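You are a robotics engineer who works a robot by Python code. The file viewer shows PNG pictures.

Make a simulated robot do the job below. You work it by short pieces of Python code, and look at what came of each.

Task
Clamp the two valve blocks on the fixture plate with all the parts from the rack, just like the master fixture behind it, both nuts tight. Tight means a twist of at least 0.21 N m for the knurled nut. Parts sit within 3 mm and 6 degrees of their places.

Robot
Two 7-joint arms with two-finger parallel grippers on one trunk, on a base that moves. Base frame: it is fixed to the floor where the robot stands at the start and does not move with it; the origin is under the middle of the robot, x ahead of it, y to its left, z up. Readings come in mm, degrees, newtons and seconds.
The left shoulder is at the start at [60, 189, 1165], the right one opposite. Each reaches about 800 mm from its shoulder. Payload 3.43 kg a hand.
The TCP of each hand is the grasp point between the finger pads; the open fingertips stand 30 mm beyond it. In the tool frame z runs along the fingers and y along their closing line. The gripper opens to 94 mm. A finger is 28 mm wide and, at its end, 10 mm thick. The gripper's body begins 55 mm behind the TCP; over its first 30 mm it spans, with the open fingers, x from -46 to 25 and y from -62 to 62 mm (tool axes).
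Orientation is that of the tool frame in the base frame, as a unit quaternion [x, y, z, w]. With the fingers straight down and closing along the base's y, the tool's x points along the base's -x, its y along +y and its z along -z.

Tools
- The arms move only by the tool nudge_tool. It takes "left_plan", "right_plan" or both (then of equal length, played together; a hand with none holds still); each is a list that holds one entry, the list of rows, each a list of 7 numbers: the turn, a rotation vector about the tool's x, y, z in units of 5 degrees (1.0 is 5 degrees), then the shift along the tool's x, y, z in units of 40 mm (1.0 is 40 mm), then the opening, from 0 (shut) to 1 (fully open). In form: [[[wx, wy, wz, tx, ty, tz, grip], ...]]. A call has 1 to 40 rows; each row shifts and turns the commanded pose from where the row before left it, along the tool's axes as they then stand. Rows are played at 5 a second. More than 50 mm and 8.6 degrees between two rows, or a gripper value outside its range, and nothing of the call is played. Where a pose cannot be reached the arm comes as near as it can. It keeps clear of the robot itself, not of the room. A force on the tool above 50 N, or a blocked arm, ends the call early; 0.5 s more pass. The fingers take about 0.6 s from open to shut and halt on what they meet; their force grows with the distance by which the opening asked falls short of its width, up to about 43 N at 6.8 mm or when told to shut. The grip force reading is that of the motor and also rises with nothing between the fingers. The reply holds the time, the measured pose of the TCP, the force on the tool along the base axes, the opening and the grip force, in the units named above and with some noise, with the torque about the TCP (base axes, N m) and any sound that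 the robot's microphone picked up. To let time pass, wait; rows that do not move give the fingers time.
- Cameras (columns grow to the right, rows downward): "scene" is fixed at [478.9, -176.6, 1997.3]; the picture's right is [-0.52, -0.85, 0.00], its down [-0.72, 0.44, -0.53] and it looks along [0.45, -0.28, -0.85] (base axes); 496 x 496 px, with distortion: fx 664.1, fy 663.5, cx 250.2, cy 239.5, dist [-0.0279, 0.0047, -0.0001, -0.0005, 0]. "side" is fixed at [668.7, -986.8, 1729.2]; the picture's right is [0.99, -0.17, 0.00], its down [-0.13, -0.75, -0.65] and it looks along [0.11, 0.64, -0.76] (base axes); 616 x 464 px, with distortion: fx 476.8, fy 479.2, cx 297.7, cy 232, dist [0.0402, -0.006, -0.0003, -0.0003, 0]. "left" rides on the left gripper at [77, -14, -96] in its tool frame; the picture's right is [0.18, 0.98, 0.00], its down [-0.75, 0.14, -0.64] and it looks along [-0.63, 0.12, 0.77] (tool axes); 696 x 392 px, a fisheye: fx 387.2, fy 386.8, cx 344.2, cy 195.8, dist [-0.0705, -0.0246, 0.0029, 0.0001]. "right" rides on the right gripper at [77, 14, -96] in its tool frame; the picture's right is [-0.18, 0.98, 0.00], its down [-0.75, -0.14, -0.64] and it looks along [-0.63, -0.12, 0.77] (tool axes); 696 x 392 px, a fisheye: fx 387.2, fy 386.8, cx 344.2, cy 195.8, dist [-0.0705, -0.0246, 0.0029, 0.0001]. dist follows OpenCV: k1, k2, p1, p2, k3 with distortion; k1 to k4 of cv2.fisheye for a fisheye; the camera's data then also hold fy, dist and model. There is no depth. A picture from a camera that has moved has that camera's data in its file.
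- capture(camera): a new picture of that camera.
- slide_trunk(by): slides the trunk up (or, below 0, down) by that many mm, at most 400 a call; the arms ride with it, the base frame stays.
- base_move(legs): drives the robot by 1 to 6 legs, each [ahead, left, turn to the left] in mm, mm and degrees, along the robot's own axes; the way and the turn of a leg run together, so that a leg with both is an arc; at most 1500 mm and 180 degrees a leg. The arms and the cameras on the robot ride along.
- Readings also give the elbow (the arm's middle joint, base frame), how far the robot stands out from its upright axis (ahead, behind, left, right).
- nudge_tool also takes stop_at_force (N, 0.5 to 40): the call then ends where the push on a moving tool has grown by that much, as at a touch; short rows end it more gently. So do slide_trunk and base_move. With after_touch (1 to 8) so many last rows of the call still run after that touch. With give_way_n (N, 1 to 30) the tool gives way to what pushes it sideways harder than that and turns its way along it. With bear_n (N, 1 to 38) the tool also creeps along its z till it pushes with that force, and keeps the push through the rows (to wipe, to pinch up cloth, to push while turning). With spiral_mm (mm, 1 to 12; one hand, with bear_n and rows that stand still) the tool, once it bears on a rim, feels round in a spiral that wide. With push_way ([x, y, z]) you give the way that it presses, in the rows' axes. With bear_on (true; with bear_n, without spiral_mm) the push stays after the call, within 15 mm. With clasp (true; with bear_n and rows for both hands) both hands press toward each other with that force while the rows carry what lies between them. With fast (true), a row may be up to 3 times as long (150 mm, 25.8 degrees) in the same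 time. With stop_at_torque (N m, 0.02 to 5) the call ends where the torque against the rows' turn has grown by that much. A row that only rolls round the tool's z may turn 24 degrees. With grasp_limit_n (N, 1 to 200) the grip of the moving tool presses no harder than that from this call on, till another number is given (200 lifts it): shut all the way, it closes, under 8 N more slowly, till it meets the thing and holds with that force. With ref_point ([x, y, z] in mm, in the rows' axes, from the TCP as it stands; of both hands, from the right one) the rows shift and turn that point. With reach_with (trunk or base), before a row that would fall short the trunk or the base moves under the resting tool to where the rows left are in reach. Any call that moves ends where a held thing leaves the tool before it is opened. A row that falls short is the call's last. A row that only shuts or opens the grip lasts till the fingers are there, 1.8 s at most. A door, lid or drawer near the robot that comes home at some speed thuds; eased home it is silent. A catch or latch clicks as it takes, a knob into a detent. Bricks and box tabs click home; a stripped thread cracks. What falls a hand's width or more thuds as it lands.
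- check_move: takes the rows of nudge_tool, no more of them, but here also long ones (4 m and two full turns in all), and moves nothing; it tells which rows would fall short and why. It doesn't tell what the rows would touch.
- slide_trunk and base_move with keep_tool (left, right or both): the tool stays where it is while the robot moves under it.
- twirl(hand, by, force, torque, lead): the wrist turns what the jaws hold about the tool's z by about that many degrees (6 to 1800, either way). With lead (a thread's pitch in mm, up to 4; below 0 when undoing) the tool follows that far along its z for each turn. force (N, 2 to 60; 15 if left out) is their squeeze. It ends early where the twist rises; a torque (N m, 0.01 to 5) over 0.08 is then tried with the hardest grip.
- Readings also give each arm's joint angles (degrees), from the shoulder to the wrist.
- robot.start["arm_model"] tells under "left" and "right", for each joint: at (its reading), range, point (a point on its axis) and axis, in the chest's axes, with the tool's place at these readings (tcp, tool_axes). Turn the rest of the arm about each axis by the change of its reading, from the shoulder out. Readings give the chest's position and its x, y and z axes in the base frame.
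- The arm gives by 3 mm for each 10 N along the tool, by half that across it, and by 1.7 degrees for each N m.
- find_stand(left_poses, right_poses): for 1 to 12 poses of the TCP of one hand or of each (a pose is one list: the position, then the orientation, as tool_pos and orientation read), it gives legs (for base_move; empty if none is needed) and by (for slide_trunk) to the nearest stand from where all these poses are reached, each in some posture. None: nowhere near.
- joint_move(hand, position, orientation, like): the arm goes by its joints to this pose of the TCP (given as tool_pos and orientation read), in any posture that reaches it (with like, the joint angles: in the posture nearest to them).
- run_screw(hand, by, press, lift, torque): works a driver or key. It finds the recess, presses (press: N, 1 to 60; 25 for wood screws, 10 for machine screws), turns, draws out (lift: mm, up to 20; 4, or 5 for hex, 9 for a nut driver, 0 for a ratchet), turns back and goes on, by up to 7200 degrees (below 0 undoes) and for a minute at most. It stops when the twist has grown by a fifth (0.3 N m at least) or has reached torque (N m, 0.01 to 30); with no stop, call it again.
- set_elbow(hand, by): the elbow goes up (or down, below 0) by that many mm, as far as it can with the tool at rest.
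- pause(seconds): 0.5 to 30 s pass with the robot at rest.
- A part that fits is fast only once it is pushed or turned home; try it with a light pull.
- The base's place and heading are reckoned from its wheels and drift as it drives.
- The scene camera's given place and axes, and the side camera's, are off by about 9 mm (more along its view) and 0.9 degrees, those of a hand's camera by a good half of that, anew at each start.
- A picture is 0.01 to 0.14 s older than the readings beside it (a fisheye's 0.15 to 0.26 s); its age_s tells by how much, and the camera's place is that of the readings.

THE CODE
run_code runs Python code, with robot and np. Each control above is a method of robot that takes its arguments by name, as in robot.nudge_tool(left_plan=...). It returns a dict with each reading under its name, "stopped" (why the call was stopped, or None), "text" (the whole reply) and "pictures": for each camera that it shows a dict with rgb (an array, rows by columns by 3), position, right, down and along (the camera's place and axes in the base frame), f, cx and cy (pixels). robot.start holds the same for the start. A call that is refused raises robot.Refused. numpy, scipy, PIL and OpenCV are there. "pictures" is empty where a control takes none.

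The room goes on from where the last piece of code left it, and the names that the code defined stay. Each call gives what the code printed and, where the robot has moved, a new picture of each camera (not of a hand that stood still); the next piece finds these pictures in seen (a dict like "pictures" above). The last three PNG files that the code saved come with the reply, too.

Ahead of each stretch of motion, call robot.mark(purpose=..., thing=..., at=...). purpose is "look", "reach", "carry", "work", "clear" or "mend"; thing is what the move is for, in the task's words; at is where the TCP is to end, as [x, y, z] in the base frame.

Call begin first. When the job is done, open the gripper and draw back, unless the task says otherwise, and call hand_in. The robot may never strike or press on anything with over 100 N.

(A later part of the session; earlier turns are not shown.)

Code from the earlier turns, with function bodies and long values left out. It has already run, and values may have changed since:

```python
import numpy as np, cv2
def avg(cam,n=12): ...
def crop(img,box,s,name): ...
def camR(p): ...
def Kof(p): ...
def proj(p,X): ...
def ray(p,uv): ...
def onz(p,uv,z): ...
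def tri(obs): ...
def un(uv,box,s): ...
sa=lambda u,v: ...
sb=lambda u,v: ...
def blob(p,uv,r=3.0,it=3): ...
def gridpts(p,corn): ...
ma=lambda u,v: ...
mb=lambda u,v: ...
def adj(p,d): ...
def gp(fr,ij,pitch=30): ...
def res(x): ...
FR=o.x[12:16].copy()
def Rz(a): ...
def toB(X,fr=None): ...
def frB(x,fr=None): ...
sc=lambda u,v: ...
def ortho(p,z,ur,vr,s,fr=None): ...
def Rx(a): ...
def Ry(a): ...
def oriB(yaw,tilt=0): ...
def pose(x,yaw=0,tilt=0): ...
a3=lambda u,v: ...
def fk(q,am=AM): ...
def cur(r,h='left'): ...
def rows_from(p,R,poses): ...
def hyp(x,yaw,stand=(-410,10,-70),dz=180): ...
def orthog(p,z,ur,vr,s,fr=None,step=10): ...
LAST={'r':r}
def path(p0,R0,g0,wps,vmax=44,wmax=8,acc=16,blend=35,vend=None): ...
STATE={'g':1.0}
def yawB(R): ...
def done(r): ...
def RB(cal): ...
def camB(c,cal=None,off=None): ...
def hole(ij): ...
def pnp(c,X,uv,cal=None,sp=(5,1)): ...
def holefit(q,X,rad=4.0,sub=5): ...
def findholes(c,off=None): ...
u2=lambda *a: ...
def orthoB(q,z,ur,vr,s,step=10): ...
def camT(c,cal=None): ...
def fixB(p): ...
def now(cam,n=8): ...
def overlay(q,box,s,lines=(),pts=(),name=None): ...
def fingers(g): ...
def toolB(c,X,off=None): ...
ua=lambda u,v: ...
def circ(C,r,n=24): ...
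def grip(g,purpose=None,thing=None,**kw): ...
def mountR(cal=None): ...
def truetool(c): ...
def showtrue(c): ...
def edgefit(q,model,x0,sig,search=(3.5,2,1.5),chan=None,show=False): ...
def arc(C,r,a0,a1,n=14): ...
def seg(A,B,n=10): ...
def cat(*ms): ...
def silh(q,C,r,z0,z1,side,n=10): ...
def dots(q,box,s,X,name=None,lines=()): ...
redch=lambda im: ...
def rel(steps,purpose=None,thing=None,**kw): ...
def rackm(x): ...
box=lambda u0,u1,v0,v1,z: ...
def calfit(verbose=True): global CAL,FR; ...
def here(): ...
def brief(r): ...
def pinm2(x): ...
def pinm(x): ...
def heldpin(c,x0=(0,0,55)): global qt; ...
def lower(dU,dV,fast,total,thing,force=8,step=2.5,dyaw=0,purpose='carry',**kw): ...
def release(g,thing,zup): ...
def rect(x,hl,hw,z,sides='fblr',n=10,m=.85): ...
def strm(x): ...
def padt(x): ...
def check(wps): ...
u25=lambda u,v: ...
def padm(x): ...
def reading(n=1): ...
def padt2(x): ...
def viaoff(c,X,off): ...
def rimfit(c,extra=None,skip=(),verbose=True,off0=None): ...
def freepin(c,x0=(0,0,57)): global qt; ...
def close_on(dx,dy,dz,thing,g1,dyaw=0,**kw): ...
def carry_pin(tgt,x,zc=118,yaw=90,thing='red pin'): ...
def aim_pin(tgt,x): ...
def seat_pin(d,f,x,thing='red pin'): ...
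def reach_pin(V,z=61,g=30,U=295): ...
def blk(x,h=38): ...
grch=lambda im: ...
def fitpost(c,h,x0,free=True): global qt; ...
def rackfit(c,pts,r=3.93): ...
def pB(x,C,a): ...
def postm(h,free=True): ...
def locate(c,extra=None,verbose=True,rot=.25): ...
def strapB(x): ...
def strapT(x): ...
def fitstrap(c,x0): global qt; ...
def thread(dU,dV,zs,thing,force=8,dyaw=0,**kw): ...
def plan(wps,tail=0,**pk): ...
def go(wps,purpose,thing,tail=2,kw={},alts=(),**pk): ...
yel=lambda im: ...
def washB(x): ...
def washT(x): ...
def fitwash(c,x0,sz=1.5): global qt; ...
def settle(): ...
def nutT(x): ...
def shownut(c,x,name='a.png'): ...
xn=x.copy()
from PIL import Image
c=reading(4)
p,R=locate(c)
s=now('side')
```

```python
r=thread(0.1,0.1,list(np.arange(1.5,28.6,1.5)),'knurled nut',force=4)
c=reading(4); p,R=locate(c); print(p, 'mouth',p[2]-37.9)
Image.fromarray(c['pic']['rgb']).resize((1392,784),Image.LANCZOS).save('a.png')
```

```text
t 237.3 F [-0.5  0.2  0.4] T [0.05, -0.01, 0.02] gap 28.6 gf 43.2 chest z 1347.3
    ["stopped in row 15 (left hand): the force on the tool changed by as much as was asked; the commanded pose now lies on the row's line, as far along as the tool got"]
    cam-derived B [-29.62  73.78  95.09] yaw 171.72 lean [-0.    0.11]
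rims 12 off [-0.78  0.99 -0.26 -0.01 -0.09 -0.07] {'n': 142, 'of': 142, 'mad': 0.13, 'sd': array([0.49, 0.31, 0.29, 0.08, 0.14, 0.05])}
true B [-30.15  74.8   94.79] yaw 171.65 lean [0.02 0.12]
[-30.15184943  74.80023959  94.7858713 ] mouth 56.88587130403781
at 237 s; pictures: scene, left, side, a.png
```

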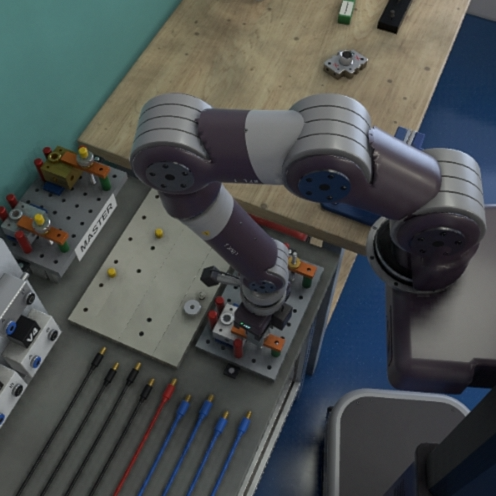

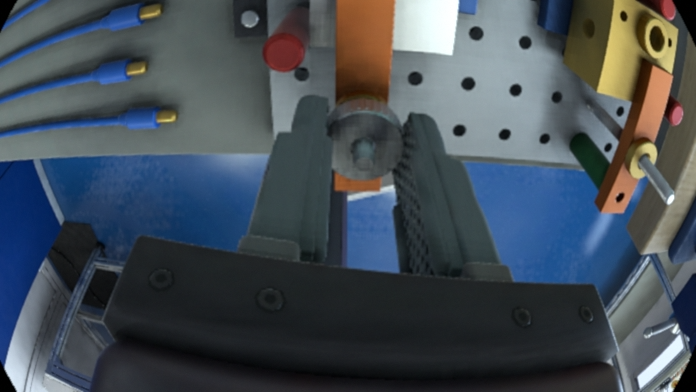

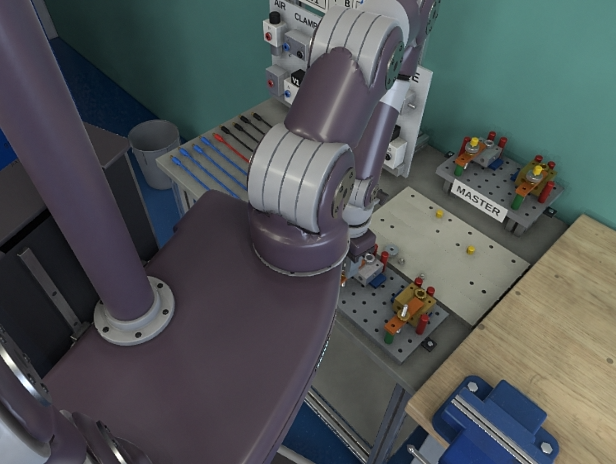

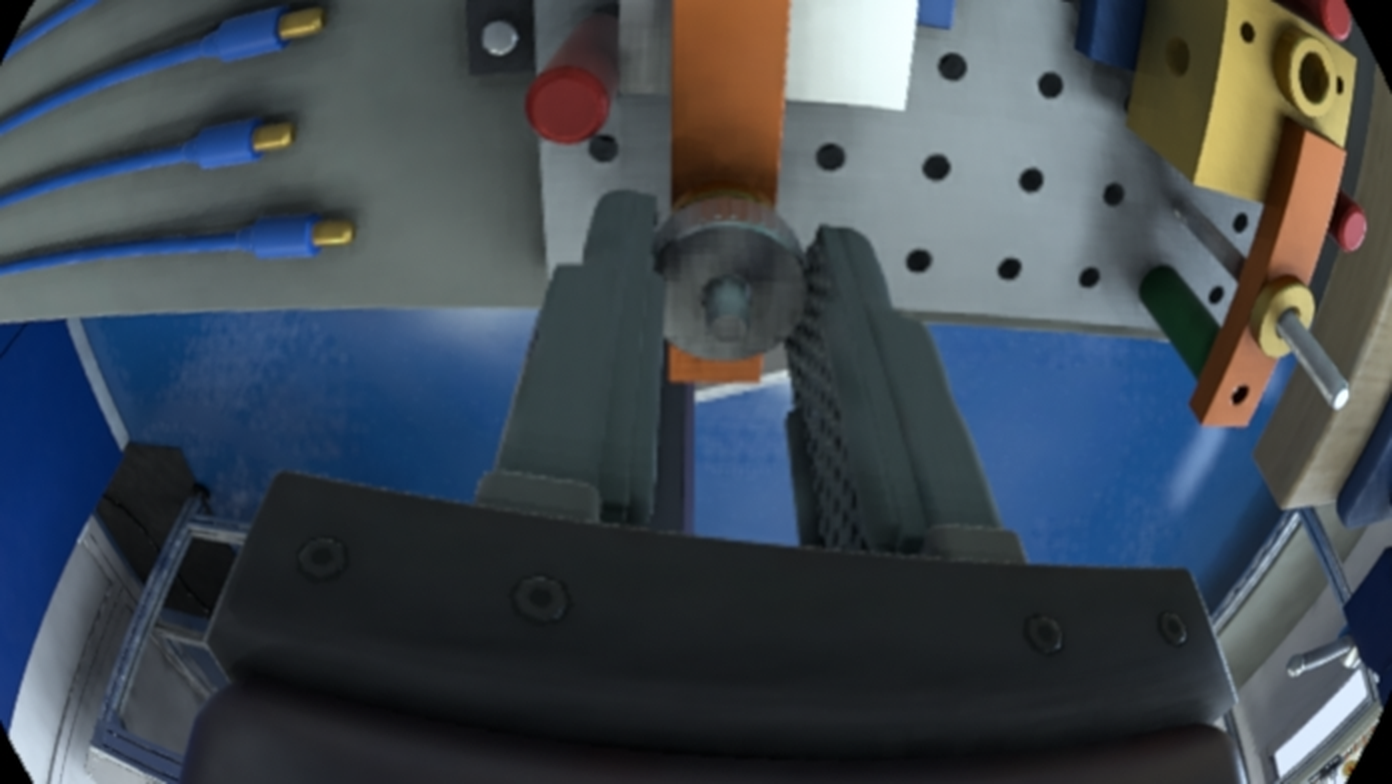

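```python
c0=reading(); z0=toB(c0['p'])[2]
rows=[[0,0,23/5.,0,0,0,0.0] for k in range(13)]
print(robot.check_move(left_plan=[rows])['text'][:200])
robot.mark(purpose='work',thing='knurled nut',at=[float(v) for v in c0['p']-np.array([0,0,1.0])])
r=robot.nudge_tool(left_plan=[rows],bear_n=3,stop_at_torque=0.2); done(r); print(r['text'])
c=reading(4); p,R=locate(c); print(p, 'mouth',p[2]-37.9)
Image.fromarray(c['pic']['rgb']).resize((1392,784),Image.LANCZOS).save('a.png')
```

```text
every row is in reach
t 240.4 F [ 2.1 -2.7  2.9] T [0.01, -0.05, -0.01] gap 28.6 gf 43.2 chest z 1347.3
    cam-derived B [-28.85  73.    93.37] yaw -127.24 lean [-0.06 -0.2 ]
clock: 240.4
left_tool_pos: [869.1, -445.9, 959.3]
left_orientation: [0.729, 0.684, 0.0, 0.002]
left_force: [3.3, -1.1, 2.9]
left_wrist_torque: [0.01, -0.05, -0.01]
left_finger_gap: 28.6
left_grasp_force: 43.2
left_joint angles: [89.5, 54.1, 30.2, 122.8, -0.3, -27.0, -145.6]
left_elbow: [925.5, -374.1, 1420.1]
right_tool_pos: [664.8, -1121.5, 1247.7]
right_orientation: [0.319, 0.948, 0.001, -0.002]
right_force: [-0.7, -0.1, -0.5]
right_wrist_torque: [0.05, 0.03, 0.02]
right_finger_gap: 93.9
right_grasp_force: 0.1
right_joint angles: [19.2, -1.2, 16.9, 127.6, 0.0, 36.7, -19.3]
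right_elbow: [560.5, -964.6, 1647.6]
left joints allow a turn about the tool's z of: [20.0, -310.0]
trunk travel left (down, up): [-920.0, 70.0]
robot x, y, heading: [584.3, -717.4, -37.3]
stands out: [360.0, 261.0, 543.0, 336.0]
chest position: [586.9, -717.1, 1347.3]
chest axes: [[0.7966, -0.6045, -0.0005], [0.6045, 0.7966, -0.001], [0.001, 0.0005, 1.0]]
rims 1 off [-4.91 -0.41  0.24  0.06  0.05  0.91] {'n': 12, 'of': 12, 'mad': 0.08, 'sd': array([1.02, 0.93, 2.26, 0.24, 0.24, 0.25])}
true B [-32.64  72.19  93.63] yaw -126.33 lean [-0.18 -0.12]
[-32.64054301  72.19142119  93.63458736] mouth 55.73458735688585
at 240 s; pictures: scene, left, side, a.png
```

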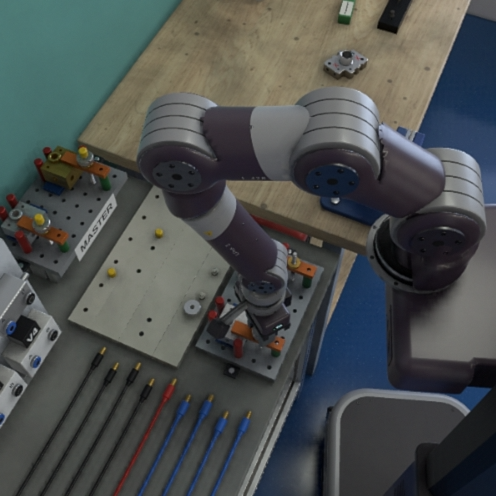

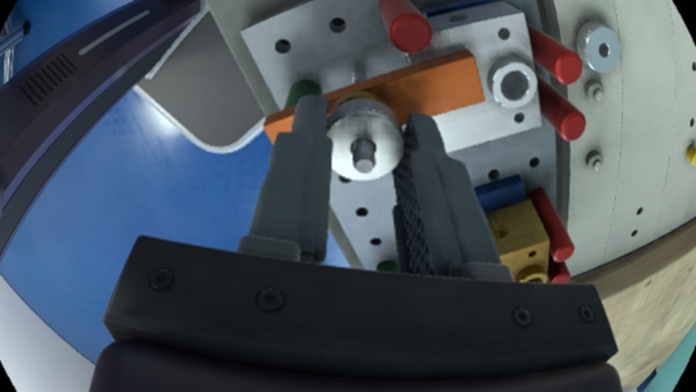

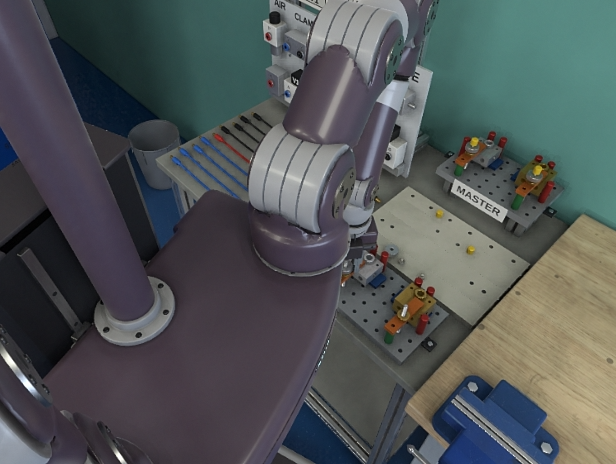

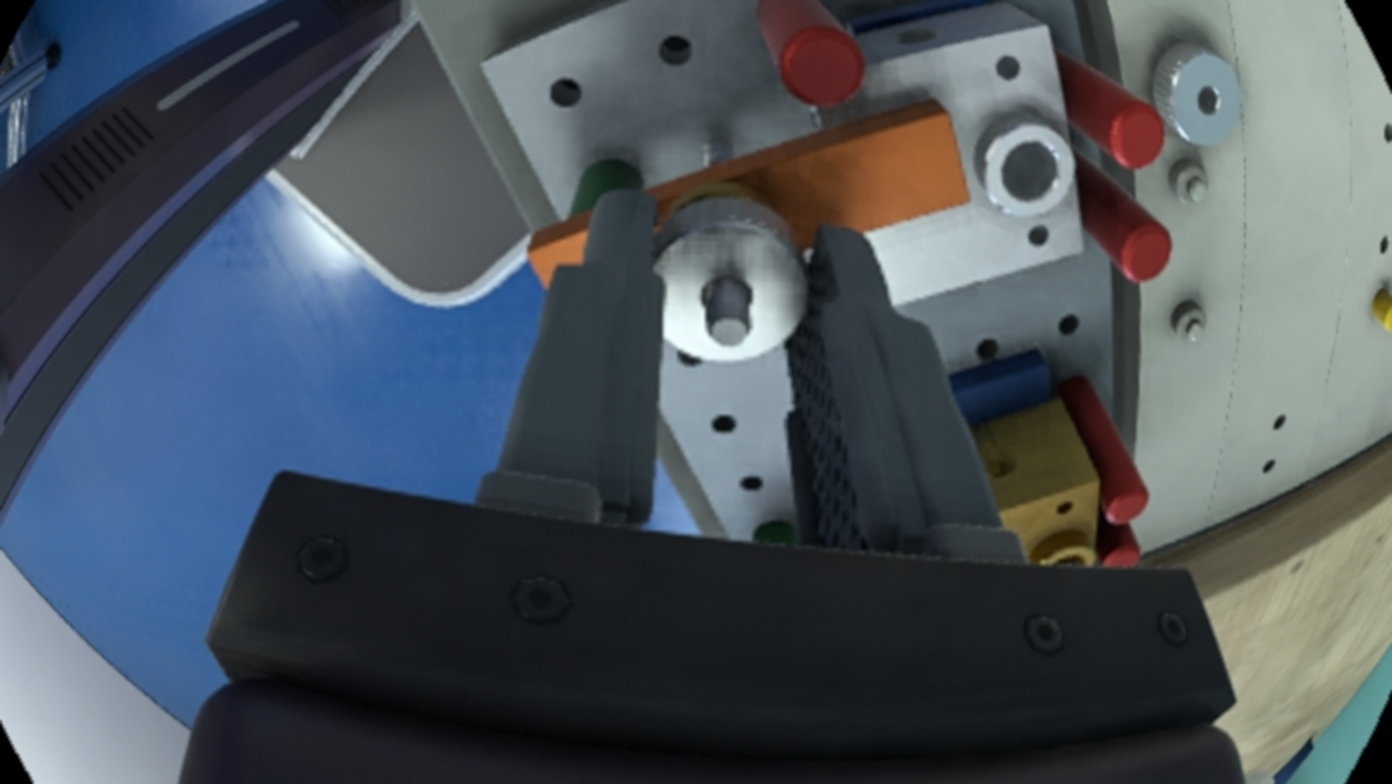

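```python
a=overlay(camT(c0),(325,115,405,195),9,[circ((0,0,22.6-11.8),3.0),circ((0,0,22.6),4.5)])
b=overlay(camT(c),(325,115,405,195),9,[circ((0,0,22.6-12.9),3.0),circ((0,0,22.6),4.5)])
im=Image.new('RGB',(1440,720)); im.paste(a,(0,0)); im.paste(b,(720,0)); im.save('a.png')
print(xn)
```

```text
[-0.09417177 -0.12654736 37.9       ]
at 240 s; pictures: a.png
```

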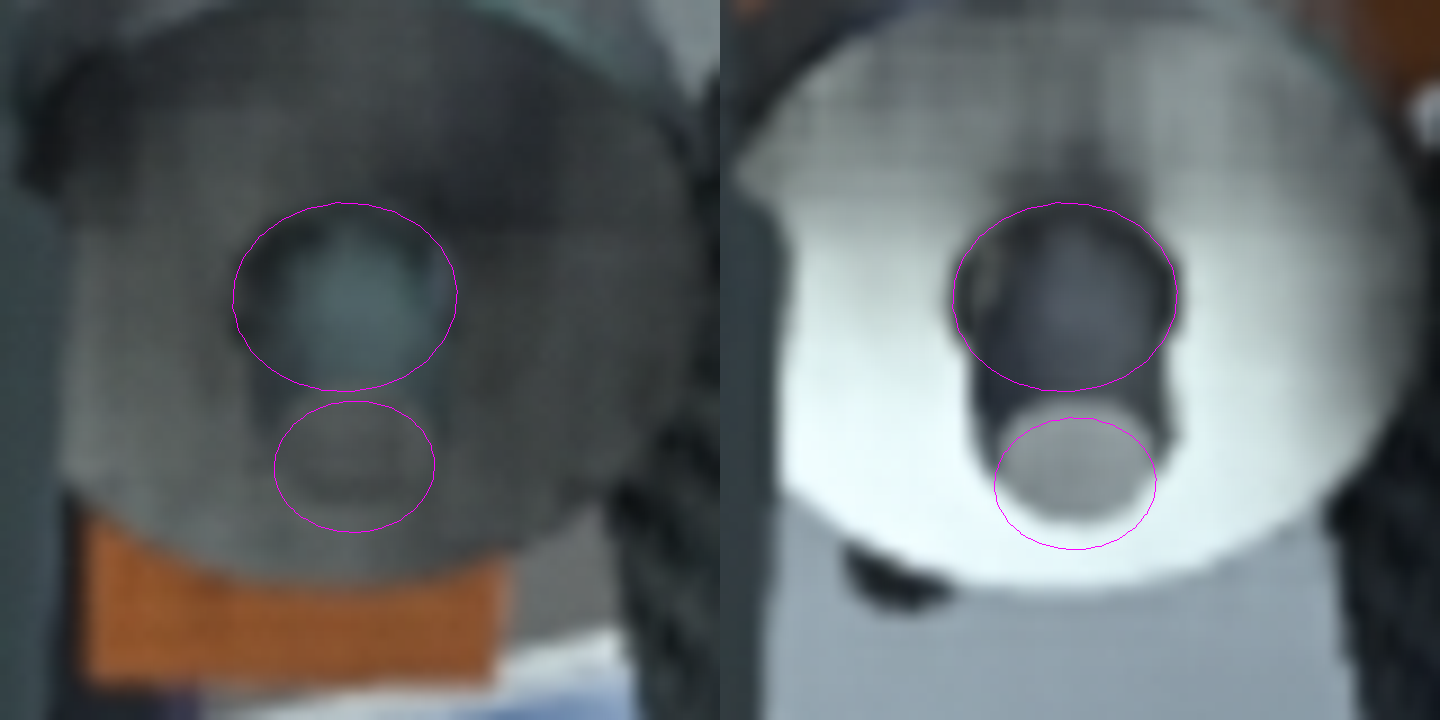

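```python
robot.mark(purpose='work',thing='knurled nut',at=[float(v) for v in reading()['p']-np.array([0,0,3.7])])
r=robot.twirl(hand='left',by=1800,lead=1.25,force=15,torque=0.32); done(r); print(r['text'])
c=reading(4); p,R=locate(c); print(p, 'mouth',p[2]-37.9)
Image.fromarray(c['pic']['rgb']).resize((1392,784),Image.LANCZOS).save('a.png')
```

```text
t 299.1 F [ 0.2 -0.  -0.4] T [-0.01, -0.03, -0.02] gap 46.0 gf 0.0 chest z 1347.3
    ['fingers rolled: 900.0', 'strokes: 6']
    cam-derived B [-29.2   73.97  92.27] yaw -128.93 lean [-0.08 -0.27]
clock: 299.1
left_tool_pos: [868.7, -445.3, 957.1]
left_orientation: [0.739, 0.674, -0.002, 0.001]
left_force: [0.2, 0.1, -0.4]
left_mean force: [-0.04, 0.39, -0.21]
left_wrist_torque: [-0.01, -0.03, -0.02]
left_finger_gap: 46.0
left_grasp_force: 0.0
left_joint angles: [89.7, 39.4, 52.9, 107.6, -0.3, -19.7, -147.5]
left_elbow: [905.4, -398.9, 1429.0]
right_tool_pos: [665.8, -1121.6, 1247.8]
right_orientation: [0.319, 0.948, 0.001, -0.002]
right_force: [-0.4, -0.1, 0.4]
right_mean force: [0.07, 0.2, -0.2]
right_wrist_torque: [0.04, 0.02, 0.03]
right_finger_gap: 93.9
right_grasp_force: 0.1
right_joint angles: [19.3, -1.2, 16.9, 127.6, 0.0, 36.7, -19.3]
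right_elbow: [559.9, -962.5, 1650.5]
trunk travel left (down, up): [-920.0, 70.0]
robot x, y, heading: [584.3, -717.4, -37.3]
stands out: [360.0, 261.0, 507.0, 336.0]
chest position: [586.3, -717.1, 1347.3]
chest axes: [[0.7966, -0.6045, -0.0001], [0.6045, 0.7966, -0.0007], [0.0005, 0.0005, 1.0]]
fingers rolled: 900.0
strokes: 6
rims 9 off [-1.04  1.96 -0.48  0.06 -0.01  0.  ] {'n': 104, 'of': 104, 'mad': 0.15, 'sd': array([0.23, 0.31, 0.37, 0.1 , 0.06, 0.03])}
true B [-30.1   75.99  91.77] yaw -128.92 lean [-0.13 -0.18]
[-30.10388579  75.98971     91.7703274 ] mouth 53.87032739908353
at 299 s; pictures: scene, left, side, a.png
```

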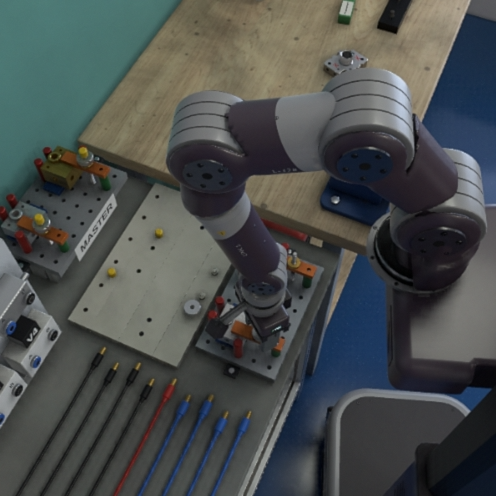

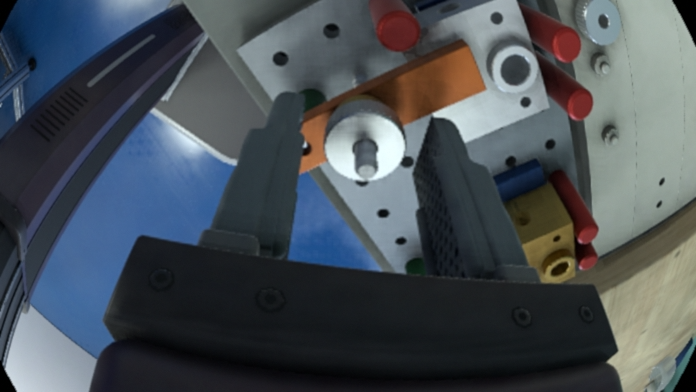

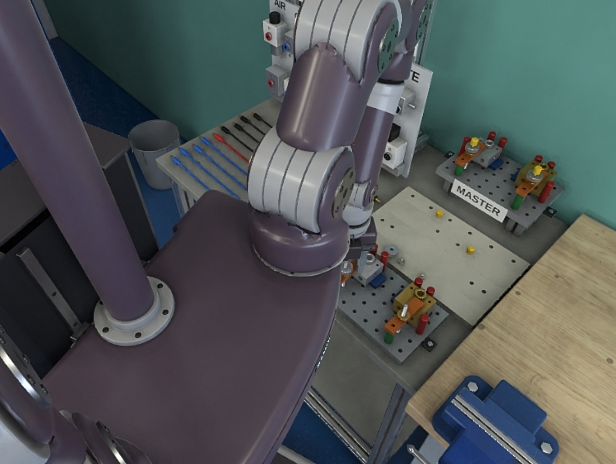

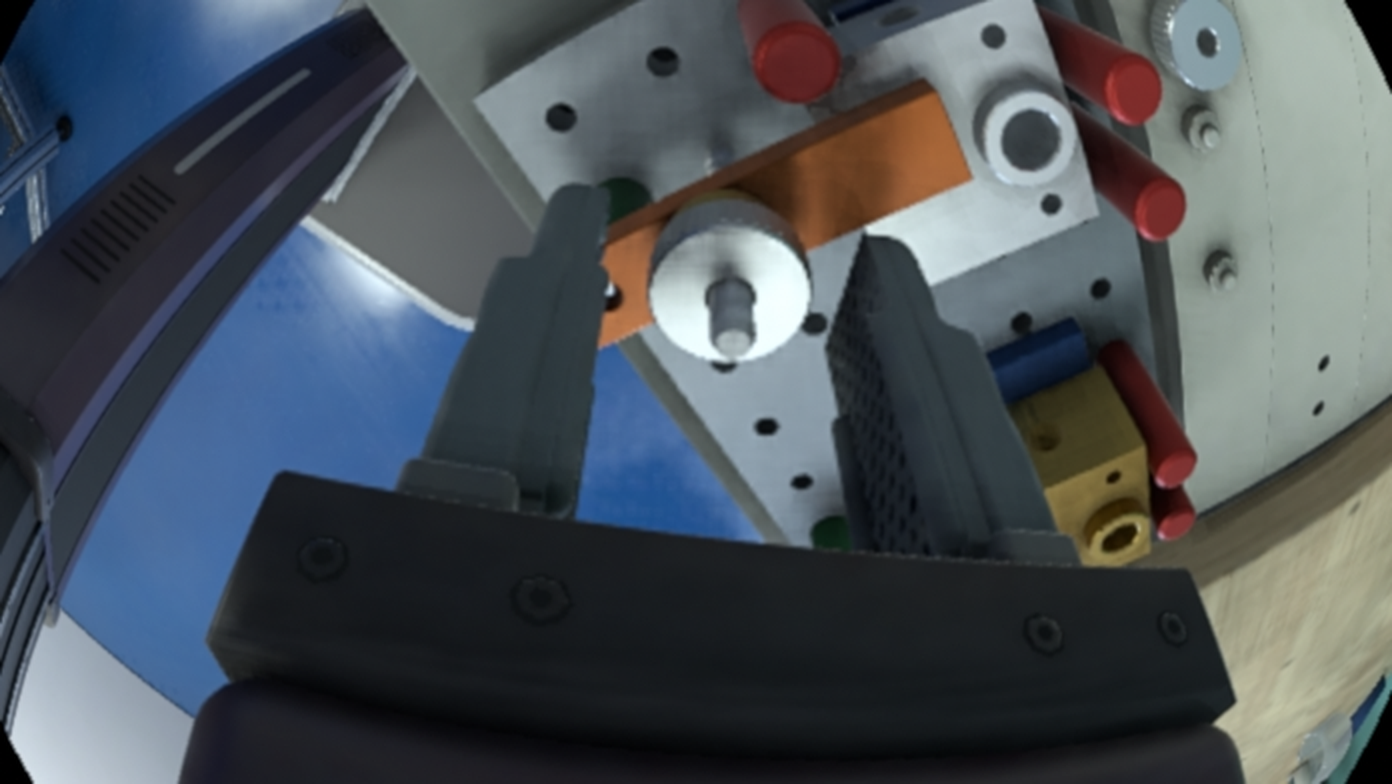

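```python
STATE['g']=46/94.
xt,inf=edgefit(camT(c),lambda x:cat(arc((x[0],x[1],x[2]),14.8,100,260,16),arc((x[0],x[1],x[2]),4.5,-80,80,8)),np.array([0,0,22.6]),[2,2,2],search=(3,2,1.5),chan=lambda im:im.mean(2))
print('nut top in tool',xt,inf,'-> z',p[2]-xt[2])
robot.mark(purpose='work',thing='knurled nut',at=[float(v) for v in reading()['p']-np.array([0,0,1.0])])
r=robot.twirl(hand='left',by=900,lead=1.25,force=15,torque=0.32); done(r); print(r['text'])
STATE['g']=r['left_finger_gap']/94.
c=reading(4); p,R=locate(c); print(p)
Image.fromarray(c['pic']['rgb']).resize((1392,784),Image.LANCZOS).save('a.png')
```

```text
nut top in tool [-1.20558178  1.11115999 24.56276287] {'n': 24, 'of': 24, 'mad': 0.26, 'sd': array([0.34, 0.1 , 0.49])} -> z 67.20756452836767
t 342.0 F [-0.   0.1  0.3] T [0.0, 0.03, 0.04] gap 44.5 gf 0.1 chest z 1347.3
    ['fingers rolled: 304.0', 'strokes: 5', 'stopped: the twist at the wrist rose to the torque asked for']
    cam-derived B [-28.41  75.    90.56] yaw -75.09 lean [-0.3   0.22]
clock: 342.0
left_tool_pos: [869.1, -444.6, 956.3]
left_orientation: [0.354, 0.935, 0.0, -0.004]
left_force: [-0.1, 0.1, 0.3]
left_mean force: [-0.06, -0.19, -0.05]
left_wrist_torque: [0.0, 0.03, 0.04]
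left_finger_gap: 44.5
left_grasp_force: 0.1
left_joint angles: [88.9, 38.4, 54.6, 106.1, 1.2, -18.9, -94.3]
left_elbow: [904.5, -401.1, 1425.2]
right_tool_pos: [665.8, -1121.6, 1247.8]
right_orientation: [0.319, 0.948, 0.001, -0.002]
right_force: [0.3, -0.4, 0.1]
right_mean force: [0.05, 0.0, -0.3]
right_wrist_torque: [-0.02, -0.02, 0.05]
right_finger_gap: 93.9
right_grasp_force: 0.0
right_joint angles: [19.3, -1.2, 16.9, 127.6, 0.0, 36.7, -19.3]
right_elbow: [559.9, -962.5, 1650.5]
trunk travel left (down, up): [-920.0, 70.0]
robot x, y, heading: [584.3, -717.3, -37.3]
stands out: [360.0, 261.0, 505.0, 336.0]
chest position: [586.4, -717.0, 1347.3]
chest axes: [[0.7966, -0.6045, -0.0001], [0.6045, 0.7966, -0.0007], [0.0005, 0.0005, 1.0]]
fingers rolled: 304.0
strokes: 5
stopped: the twist at the wrist rose to the torque asked for
rims 13 off [-0.66  0.56  0.79  0.1  -0.02 -0.06] {'n': 144, 'of': 147, 'mad': 0.17, 'sd': array([0.16, 0.26, 0.29, 0.07, 0.04, 0.03])}
true B [-29.    75.64  91.31] yaw -75.14 lean [-0.35  0.34]
[-29.00126829  75.64181782  91.30963978]
at 342 s; pictures: scene, left, side, a.png
```

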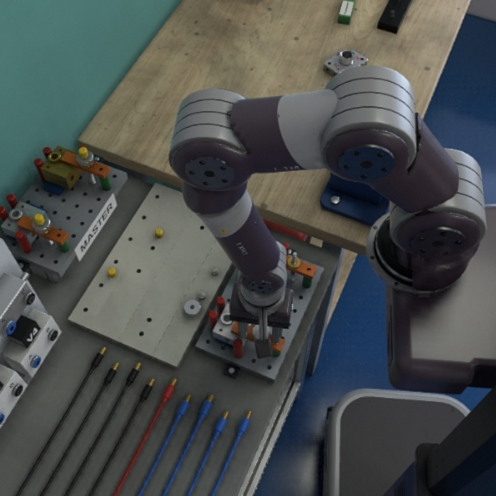

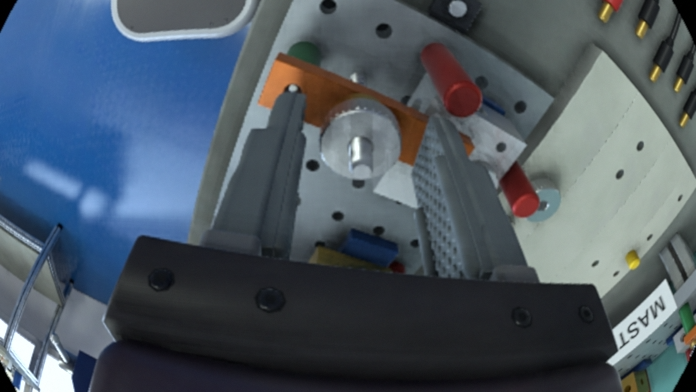

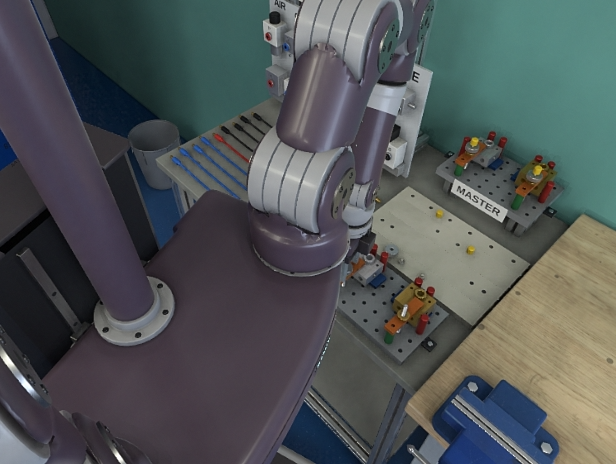

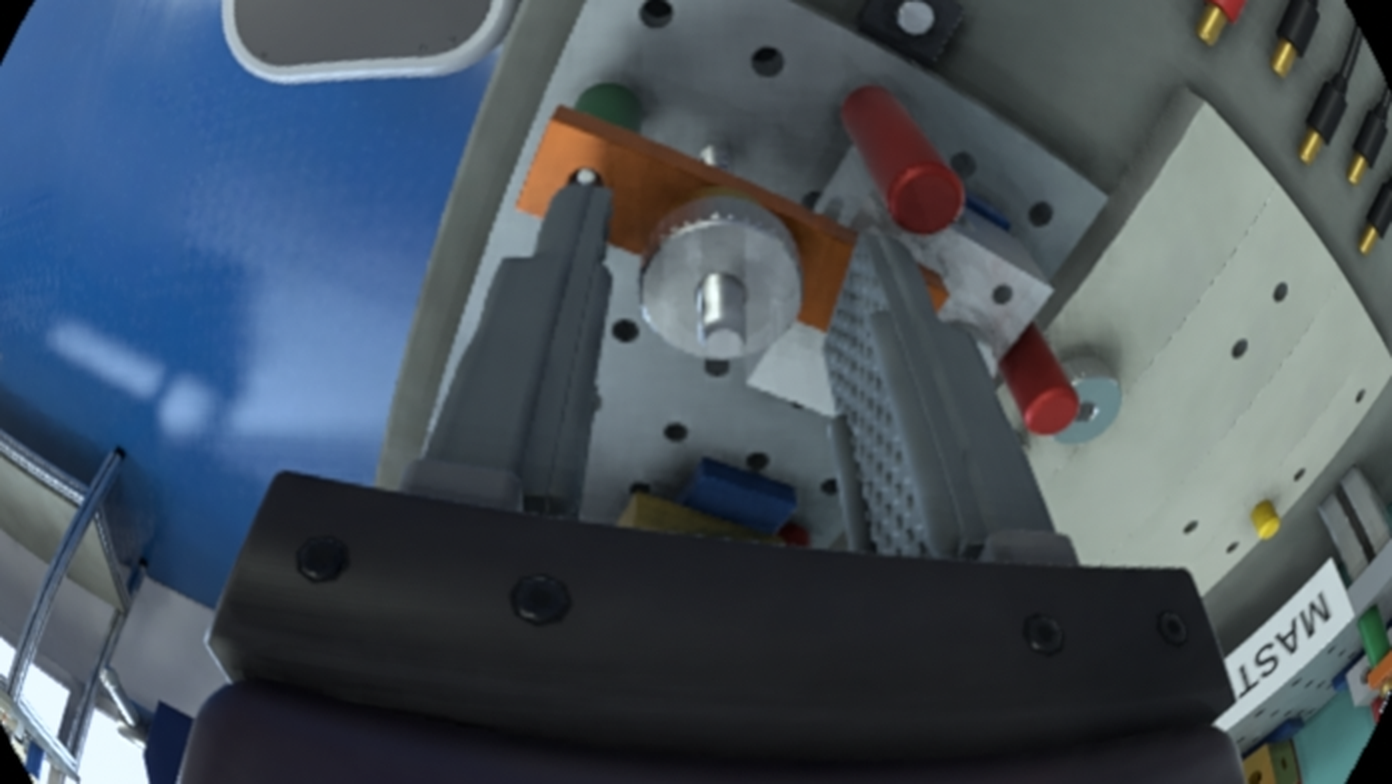

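```python
p,y=here()
for wps in ([([p[0],p[1],134],y,44.5),([50,67,136],0,42),([113,60.7,125],80,42),([113.1,60.7,62],90,42)],
            [([p[0],p[1],134],y,44.5),([113,60.7,130],-90,42),([113.1,60.7,62],-90,42)]):
    rows,W=plan(wps,2); print(len(rows),robot.check_move(left_plan=[rows])['text'][:300])
```

```text
28 every row is in reach
11 every row is in reach
at 342 s; pictures: scene, side
```

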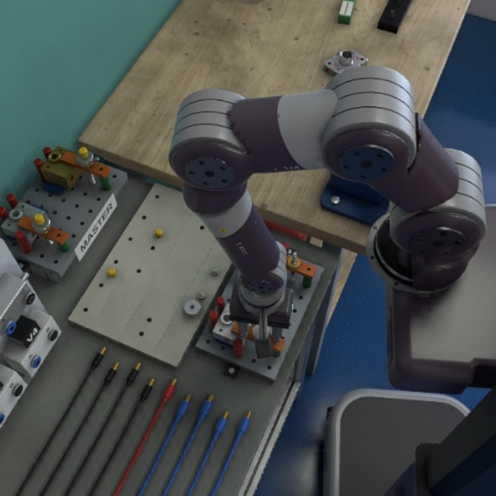

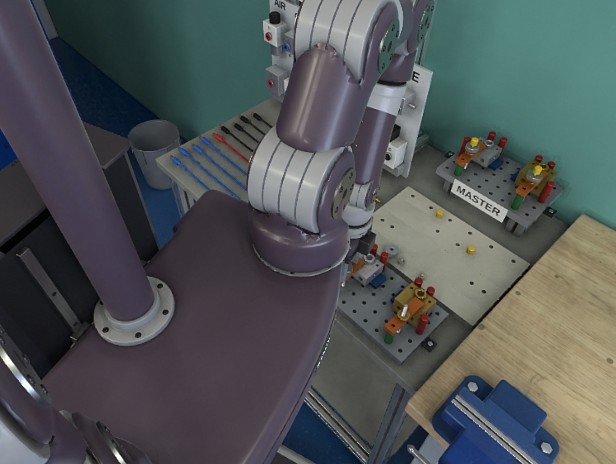

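```python
p,y=here()
A=[([p[0],p[1],136],y,44.5),([50,67,136],20,42),([113,60.7,125],90,42),([113.1,60.7,62],90,42)]
A2=[([p[0],p[1],136],y,44.5),([50,67,136],0,42),([113,60.7,125],80,42),([113.1,60.7,62],90,42)]
r=go(A,'reach','second knurled nut',alts=(A2,))
c=reading(4); p,R=locate(c); print(p)
Image.fromarray(c['pic']['rgb']).resize((1392,784),Image.LANCZOS).save('a.png')
```

```text
t 347.8 F [0.1 0.3 0.4] T [0.01, 0.0, -0.01] gap 42.7 gf 0.0 chest z 1347.6
    cam-derived B [109.4   59.39  62.65] yaw 89.79 lean [0.08 0.28]
    q [79.2, 59.0, 27.3, 93.6, 38.3, -0.2, 43.0] rows 29
rims 15 off [ 1.2   1.84 -0.26 -0.18  0.03 -0.06] {'n': 173, 'of': 175, 'mad': 0.19, 'sd': array([0.16, 0.25, 0.11, 0.08, 0.03, 0.02])}
true B [110.7   60.92  62.06] yaw 89.74 lean [-0.01  0.12]
[110.70427294  60.92420411  62.05854977]
at 348 s; pictures: scene, left, side, a.png
```

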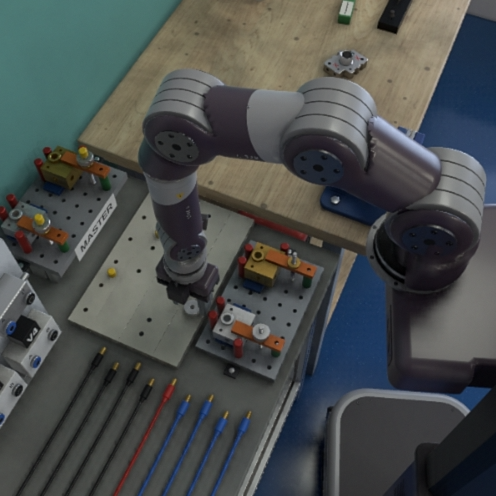

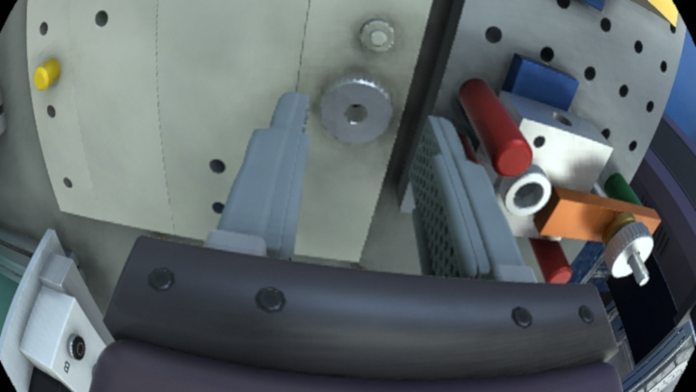

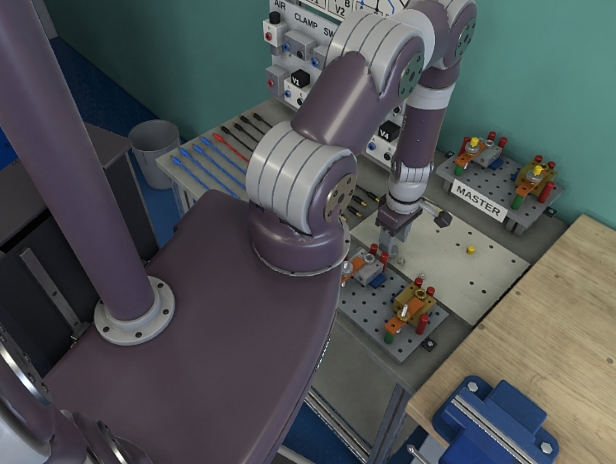

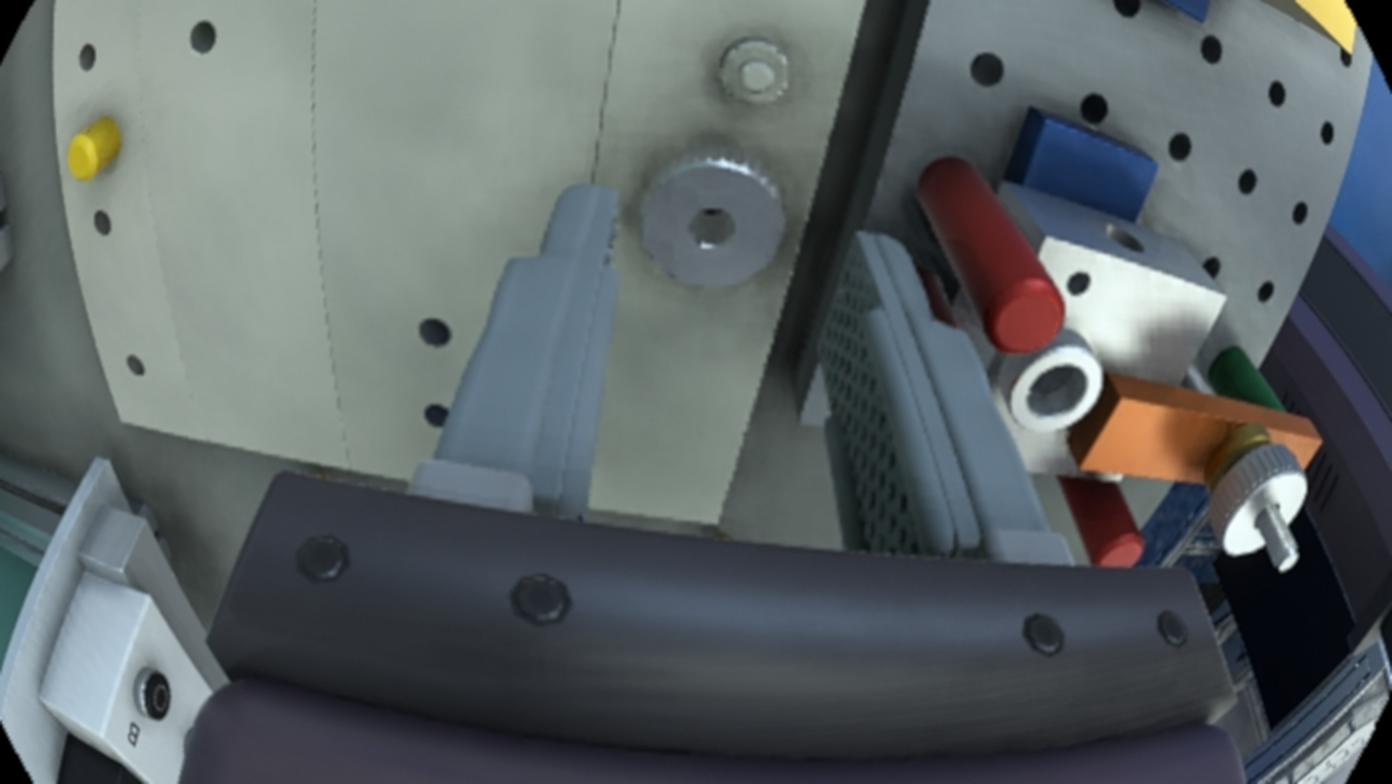

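```python
q=camB(c,None,c['off'])
def nutB(x):
    a=np.degrees(np.arctan2(*(q['position'][:2]-x[:2])[::-1]))
    return cat(arc(x,4.5,0,330,12),arc((x[0],x[1],x[2]-.6),14.9,a+110,a+250,14),arc(x,14.2,a-50,a+50,10))
x2,inf=edgefit(q,nutB,np.array([113.1,60.7,13.3]),[2,2,.3],search=(3,2,1.5),chan=lambda im:im.mean(2)); print(x2,inf)
a=overlay(q,(305,60,405,160),7,[circ(x2,14.9),circ(x2,4.5)])
b=overlay(q,(570,190,670,290),7,[circ((-30,75,67.3),14.9),circ((-30,75,57.3),14.9),circ((-30,75,52),11),circ((-30,75,46),11),circ((-30,75,84),3)])
im=Image.new('RGB',(1400,700)); im.paste(a,(0,0)); im.paste(b,(700,0)); im.save('a.png')
print('tool axis at nut top',p+R[:,2]*(p[2]-13.3))
```

```text
[112.92037912  60.89707804  13.11392804] {'n': 34, 'of': 36, 'mad': 0.34, 'sd': array([0.08, 0.16, 0.31])}
tool axis at nut top [110.69750789  61.02637949  13.30010753]
at 348 s; pictures: a.png
```

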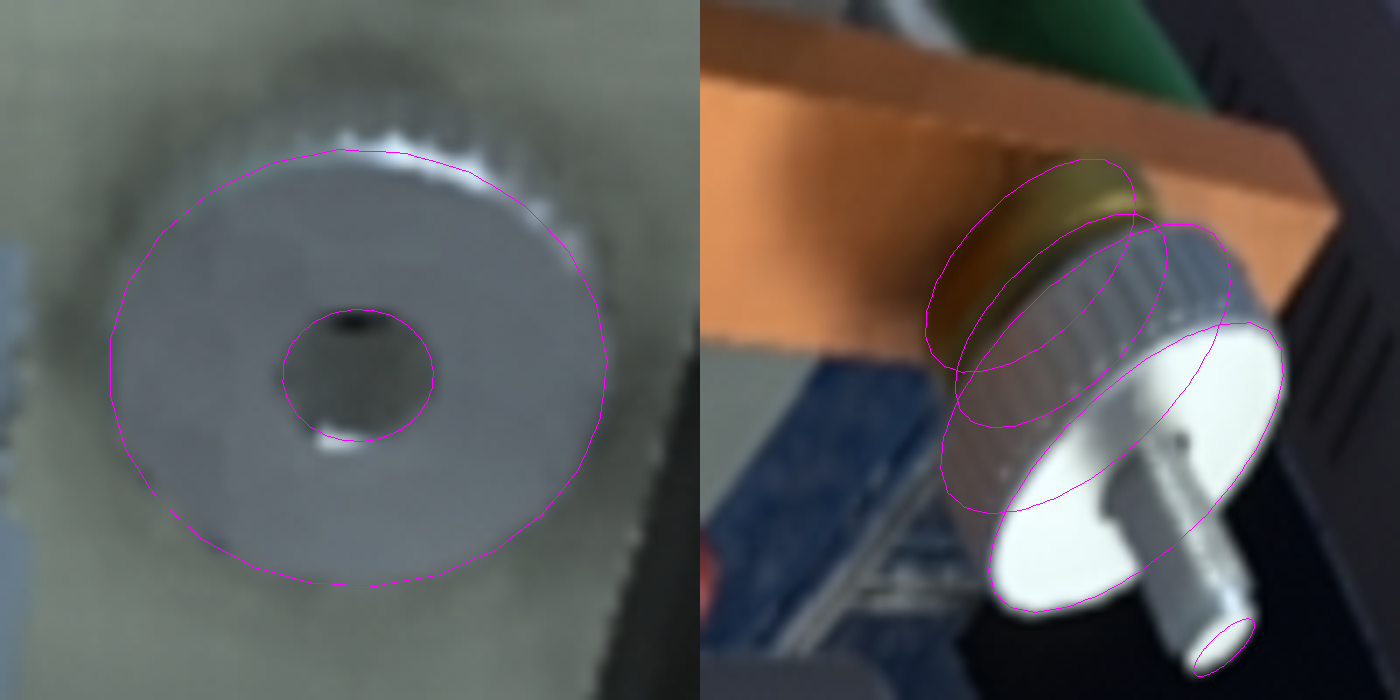

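```python
dU,dV=x2[0]-110.70,x2[1]-61.03; dz=35.6-p[2]
st=[(dU*.6,dV*.6,dz*.3),(dU,dV,dz*.65),(dU,dV,dz*.9),(dU,dV,dz),(dU,dV,dz)]
cc=reading(); ps=[(cc['p']+Rz(FR[3])@np.array(s),cc['R'],STATE['g']) for s in st]
t=robot.check_move(left_plan=[rows_from(cc['p'],cc['R'],ps)])['text']; print(t[:200])
if t.startswith('every'):
    r=rel(st,'reach','second knurled nut'); print(r['left_joint angles'])
    c=reading(4); p,R=locate(c); print(p)
    q=camB(c,None,c['off']); x2,inf=edgefit(q,nutB,x2,[2,2,.3],search=(3,2,1.5),chan=lambda im:im.mean(2)); print(x2,inf); xt=R.T@(x2-p); print('nut in tool',xt)
    shownut(c,xt)
```

```text
every row is in reach
t 349.3 F [-0.1 -0.2 -0.3] T [-0.03, -0.04, -0.01] gap 42.7 gf 0.1 chest z 1347.6
    cam-derived B [113.68  59.38  35.13] yaw 89.77 lean [0.14 0.2 ]
[79.1, 63.6, 28.5, 87.8, 38.4, -0.2, 43.1]
rims 16 off [-0.49  1.43  0.45 -0.09  0.   -0.06] {'n': 181, 'of': 183, 'mad': 0.19, 'sd': array([0.13, 0.19, 0.1 , 0.07, 0.03, 0.02])}
true B [113.3   60.66  35.35] yaw 89.72 lean [0.07 0.13]
[113.29861071  60.66074221  35.35461287]
[112.92176994  60.77171255  13.52554105] {'n': 35, 'of': 36, 'mad': 0.26, 'sd': array([0.08, 0.19, 0.31])}
nut in tool [-0.0589396   0.4048216  21.82877334]
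at 349 s; pictures: scene, left, side, a.png
```

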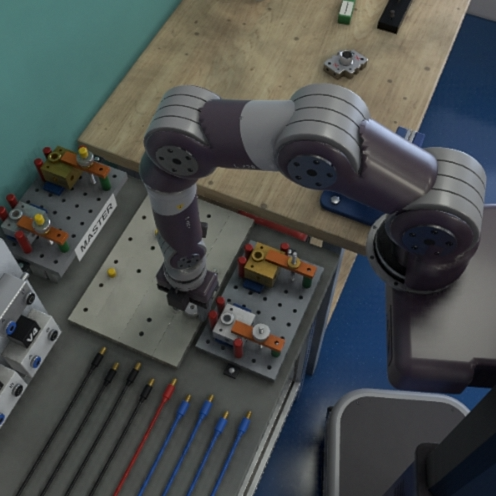

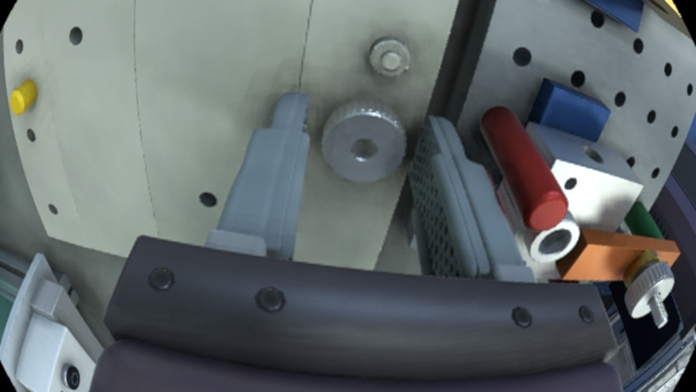

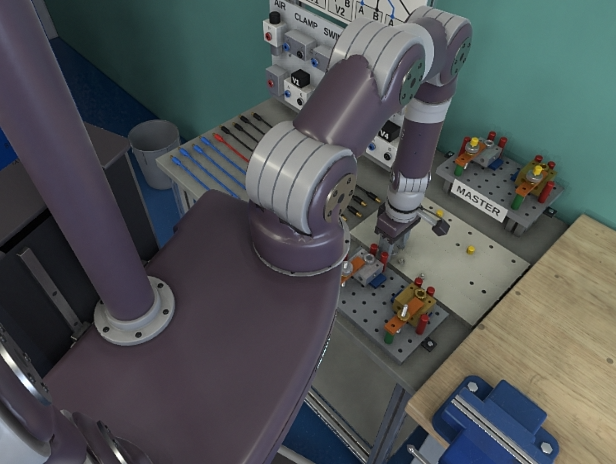

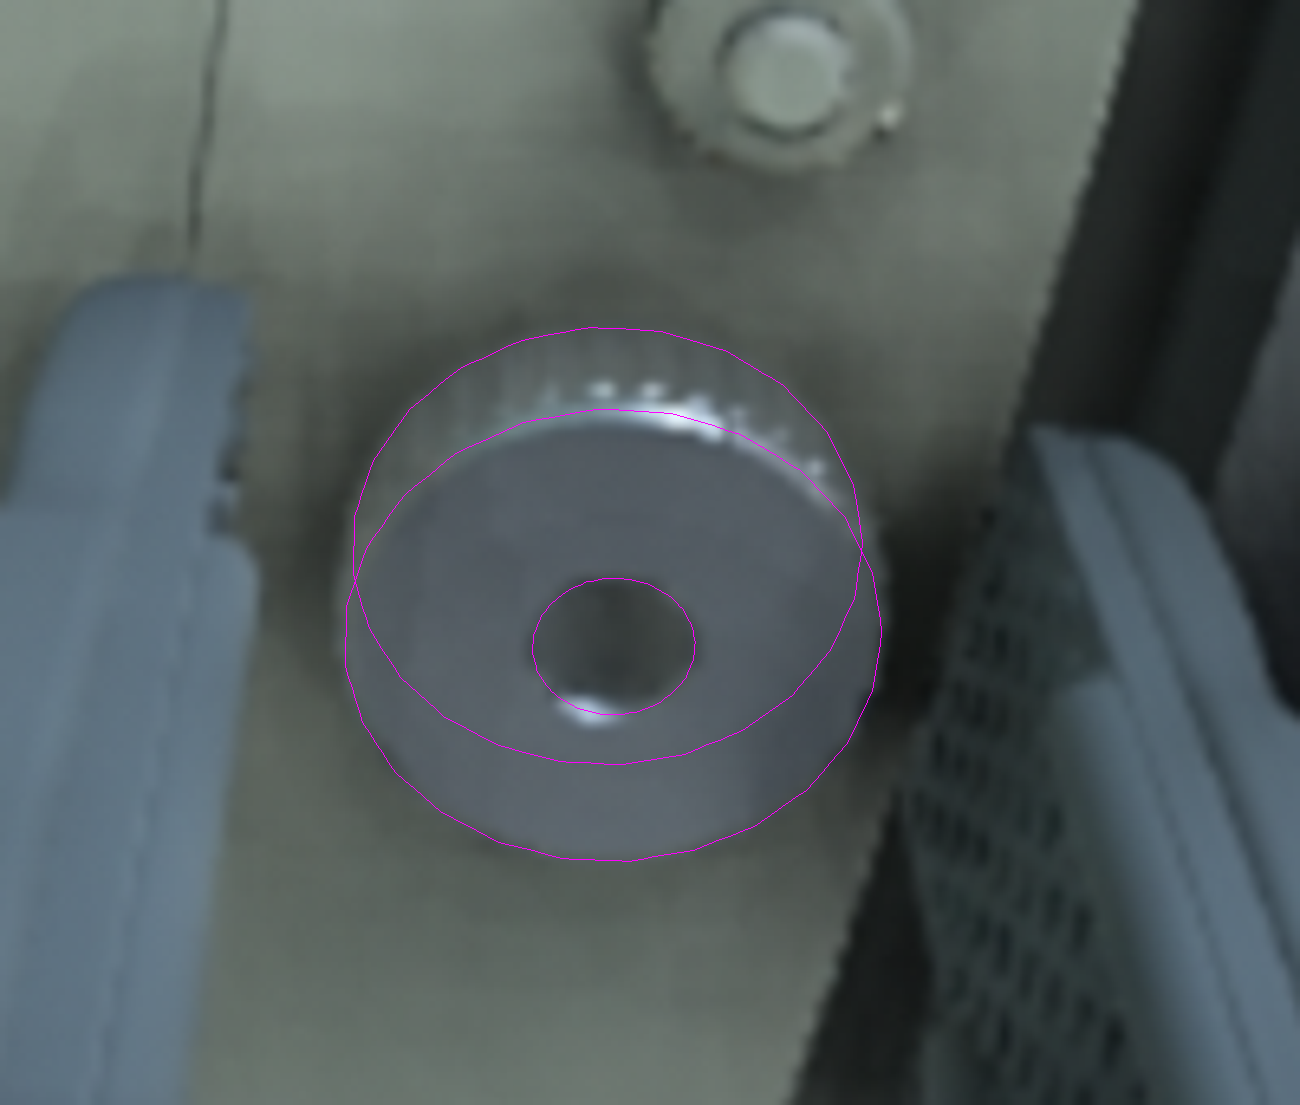

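```python
r=grip(0,'reach','second knurled nut')
assert 26<r['left_finger_gap']<31
p,y=here()
A=[([p[0],p[1],115],y,0),([55,5,150],y+15,0),([-30,-75,156],138,0),([-30,-75,143],138,0)]
A2=[([p[0],p[1],115],y,0),([55,5,150],y,0),([-30,-75,156],135,0),([-30,-75,143],135,0)]
r=go(A,'carry','second knurled nut',alts=(A2,),tail=3)
c=reading(4); p,R=locate(c); print(p)
xn2,inf=edgefit(camT(c),nutT,np.array([0,0,22.0]),[1.5,1.5,.4],search=(2.5,1.5),chan=lambda im:im.mean(2)); print(xn2,inf)
shownut(c,xn2,'b.png')
Image.fromarray(c['pic']['rgb']).resize((1392,784),Image.LANCZOS).save('a.png')
```

```text
t 350.3 F [ 0.9 -0.4  0.5] T [-0.02, -0.02, 0.0] gap 28.7 gf 42.9 chest z 1347.6
    cam-derived B [113.98  59.09  35.14] yaw 89.76 lean [0.06 0.19]
t 354.0 F [-0.1 -0.  -0.6] T [-0.04, -0.01, 0.02] gap 28.7 gf 42.8 chest z 1347.5
    cam-derived B [-31.05 -76.93 144.67] yaw 137.78 lean [0.05 0.19]
    q [46.0, 3.5, 81.4, 95.1, 79.5, -0.1, 83.1] rows 15
rims 13 off [-0.59  1.24 -0.67 -0.01 -0.16 -0.05] {'n': 147, 'of': 147, 'mad': 0.13, 'sd': array([0.34, 0.44, 0.31, 0.1 , 0.07, 0.03])}
true B [-31.17 -75.7  143.81] yaw 137.73 lean [0.15 0.2 ]
[-31.17314311 -75.69842055 143.80921939]
[-0.38048661 -0.0150103  21.38343802] {'n': 28, 'of': 34, 'mad': 0.27, 'sd': array([0.21, 0.1 , 0.35])}
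at 354 s; pictures: scene, left, side, b.png, a.png
```

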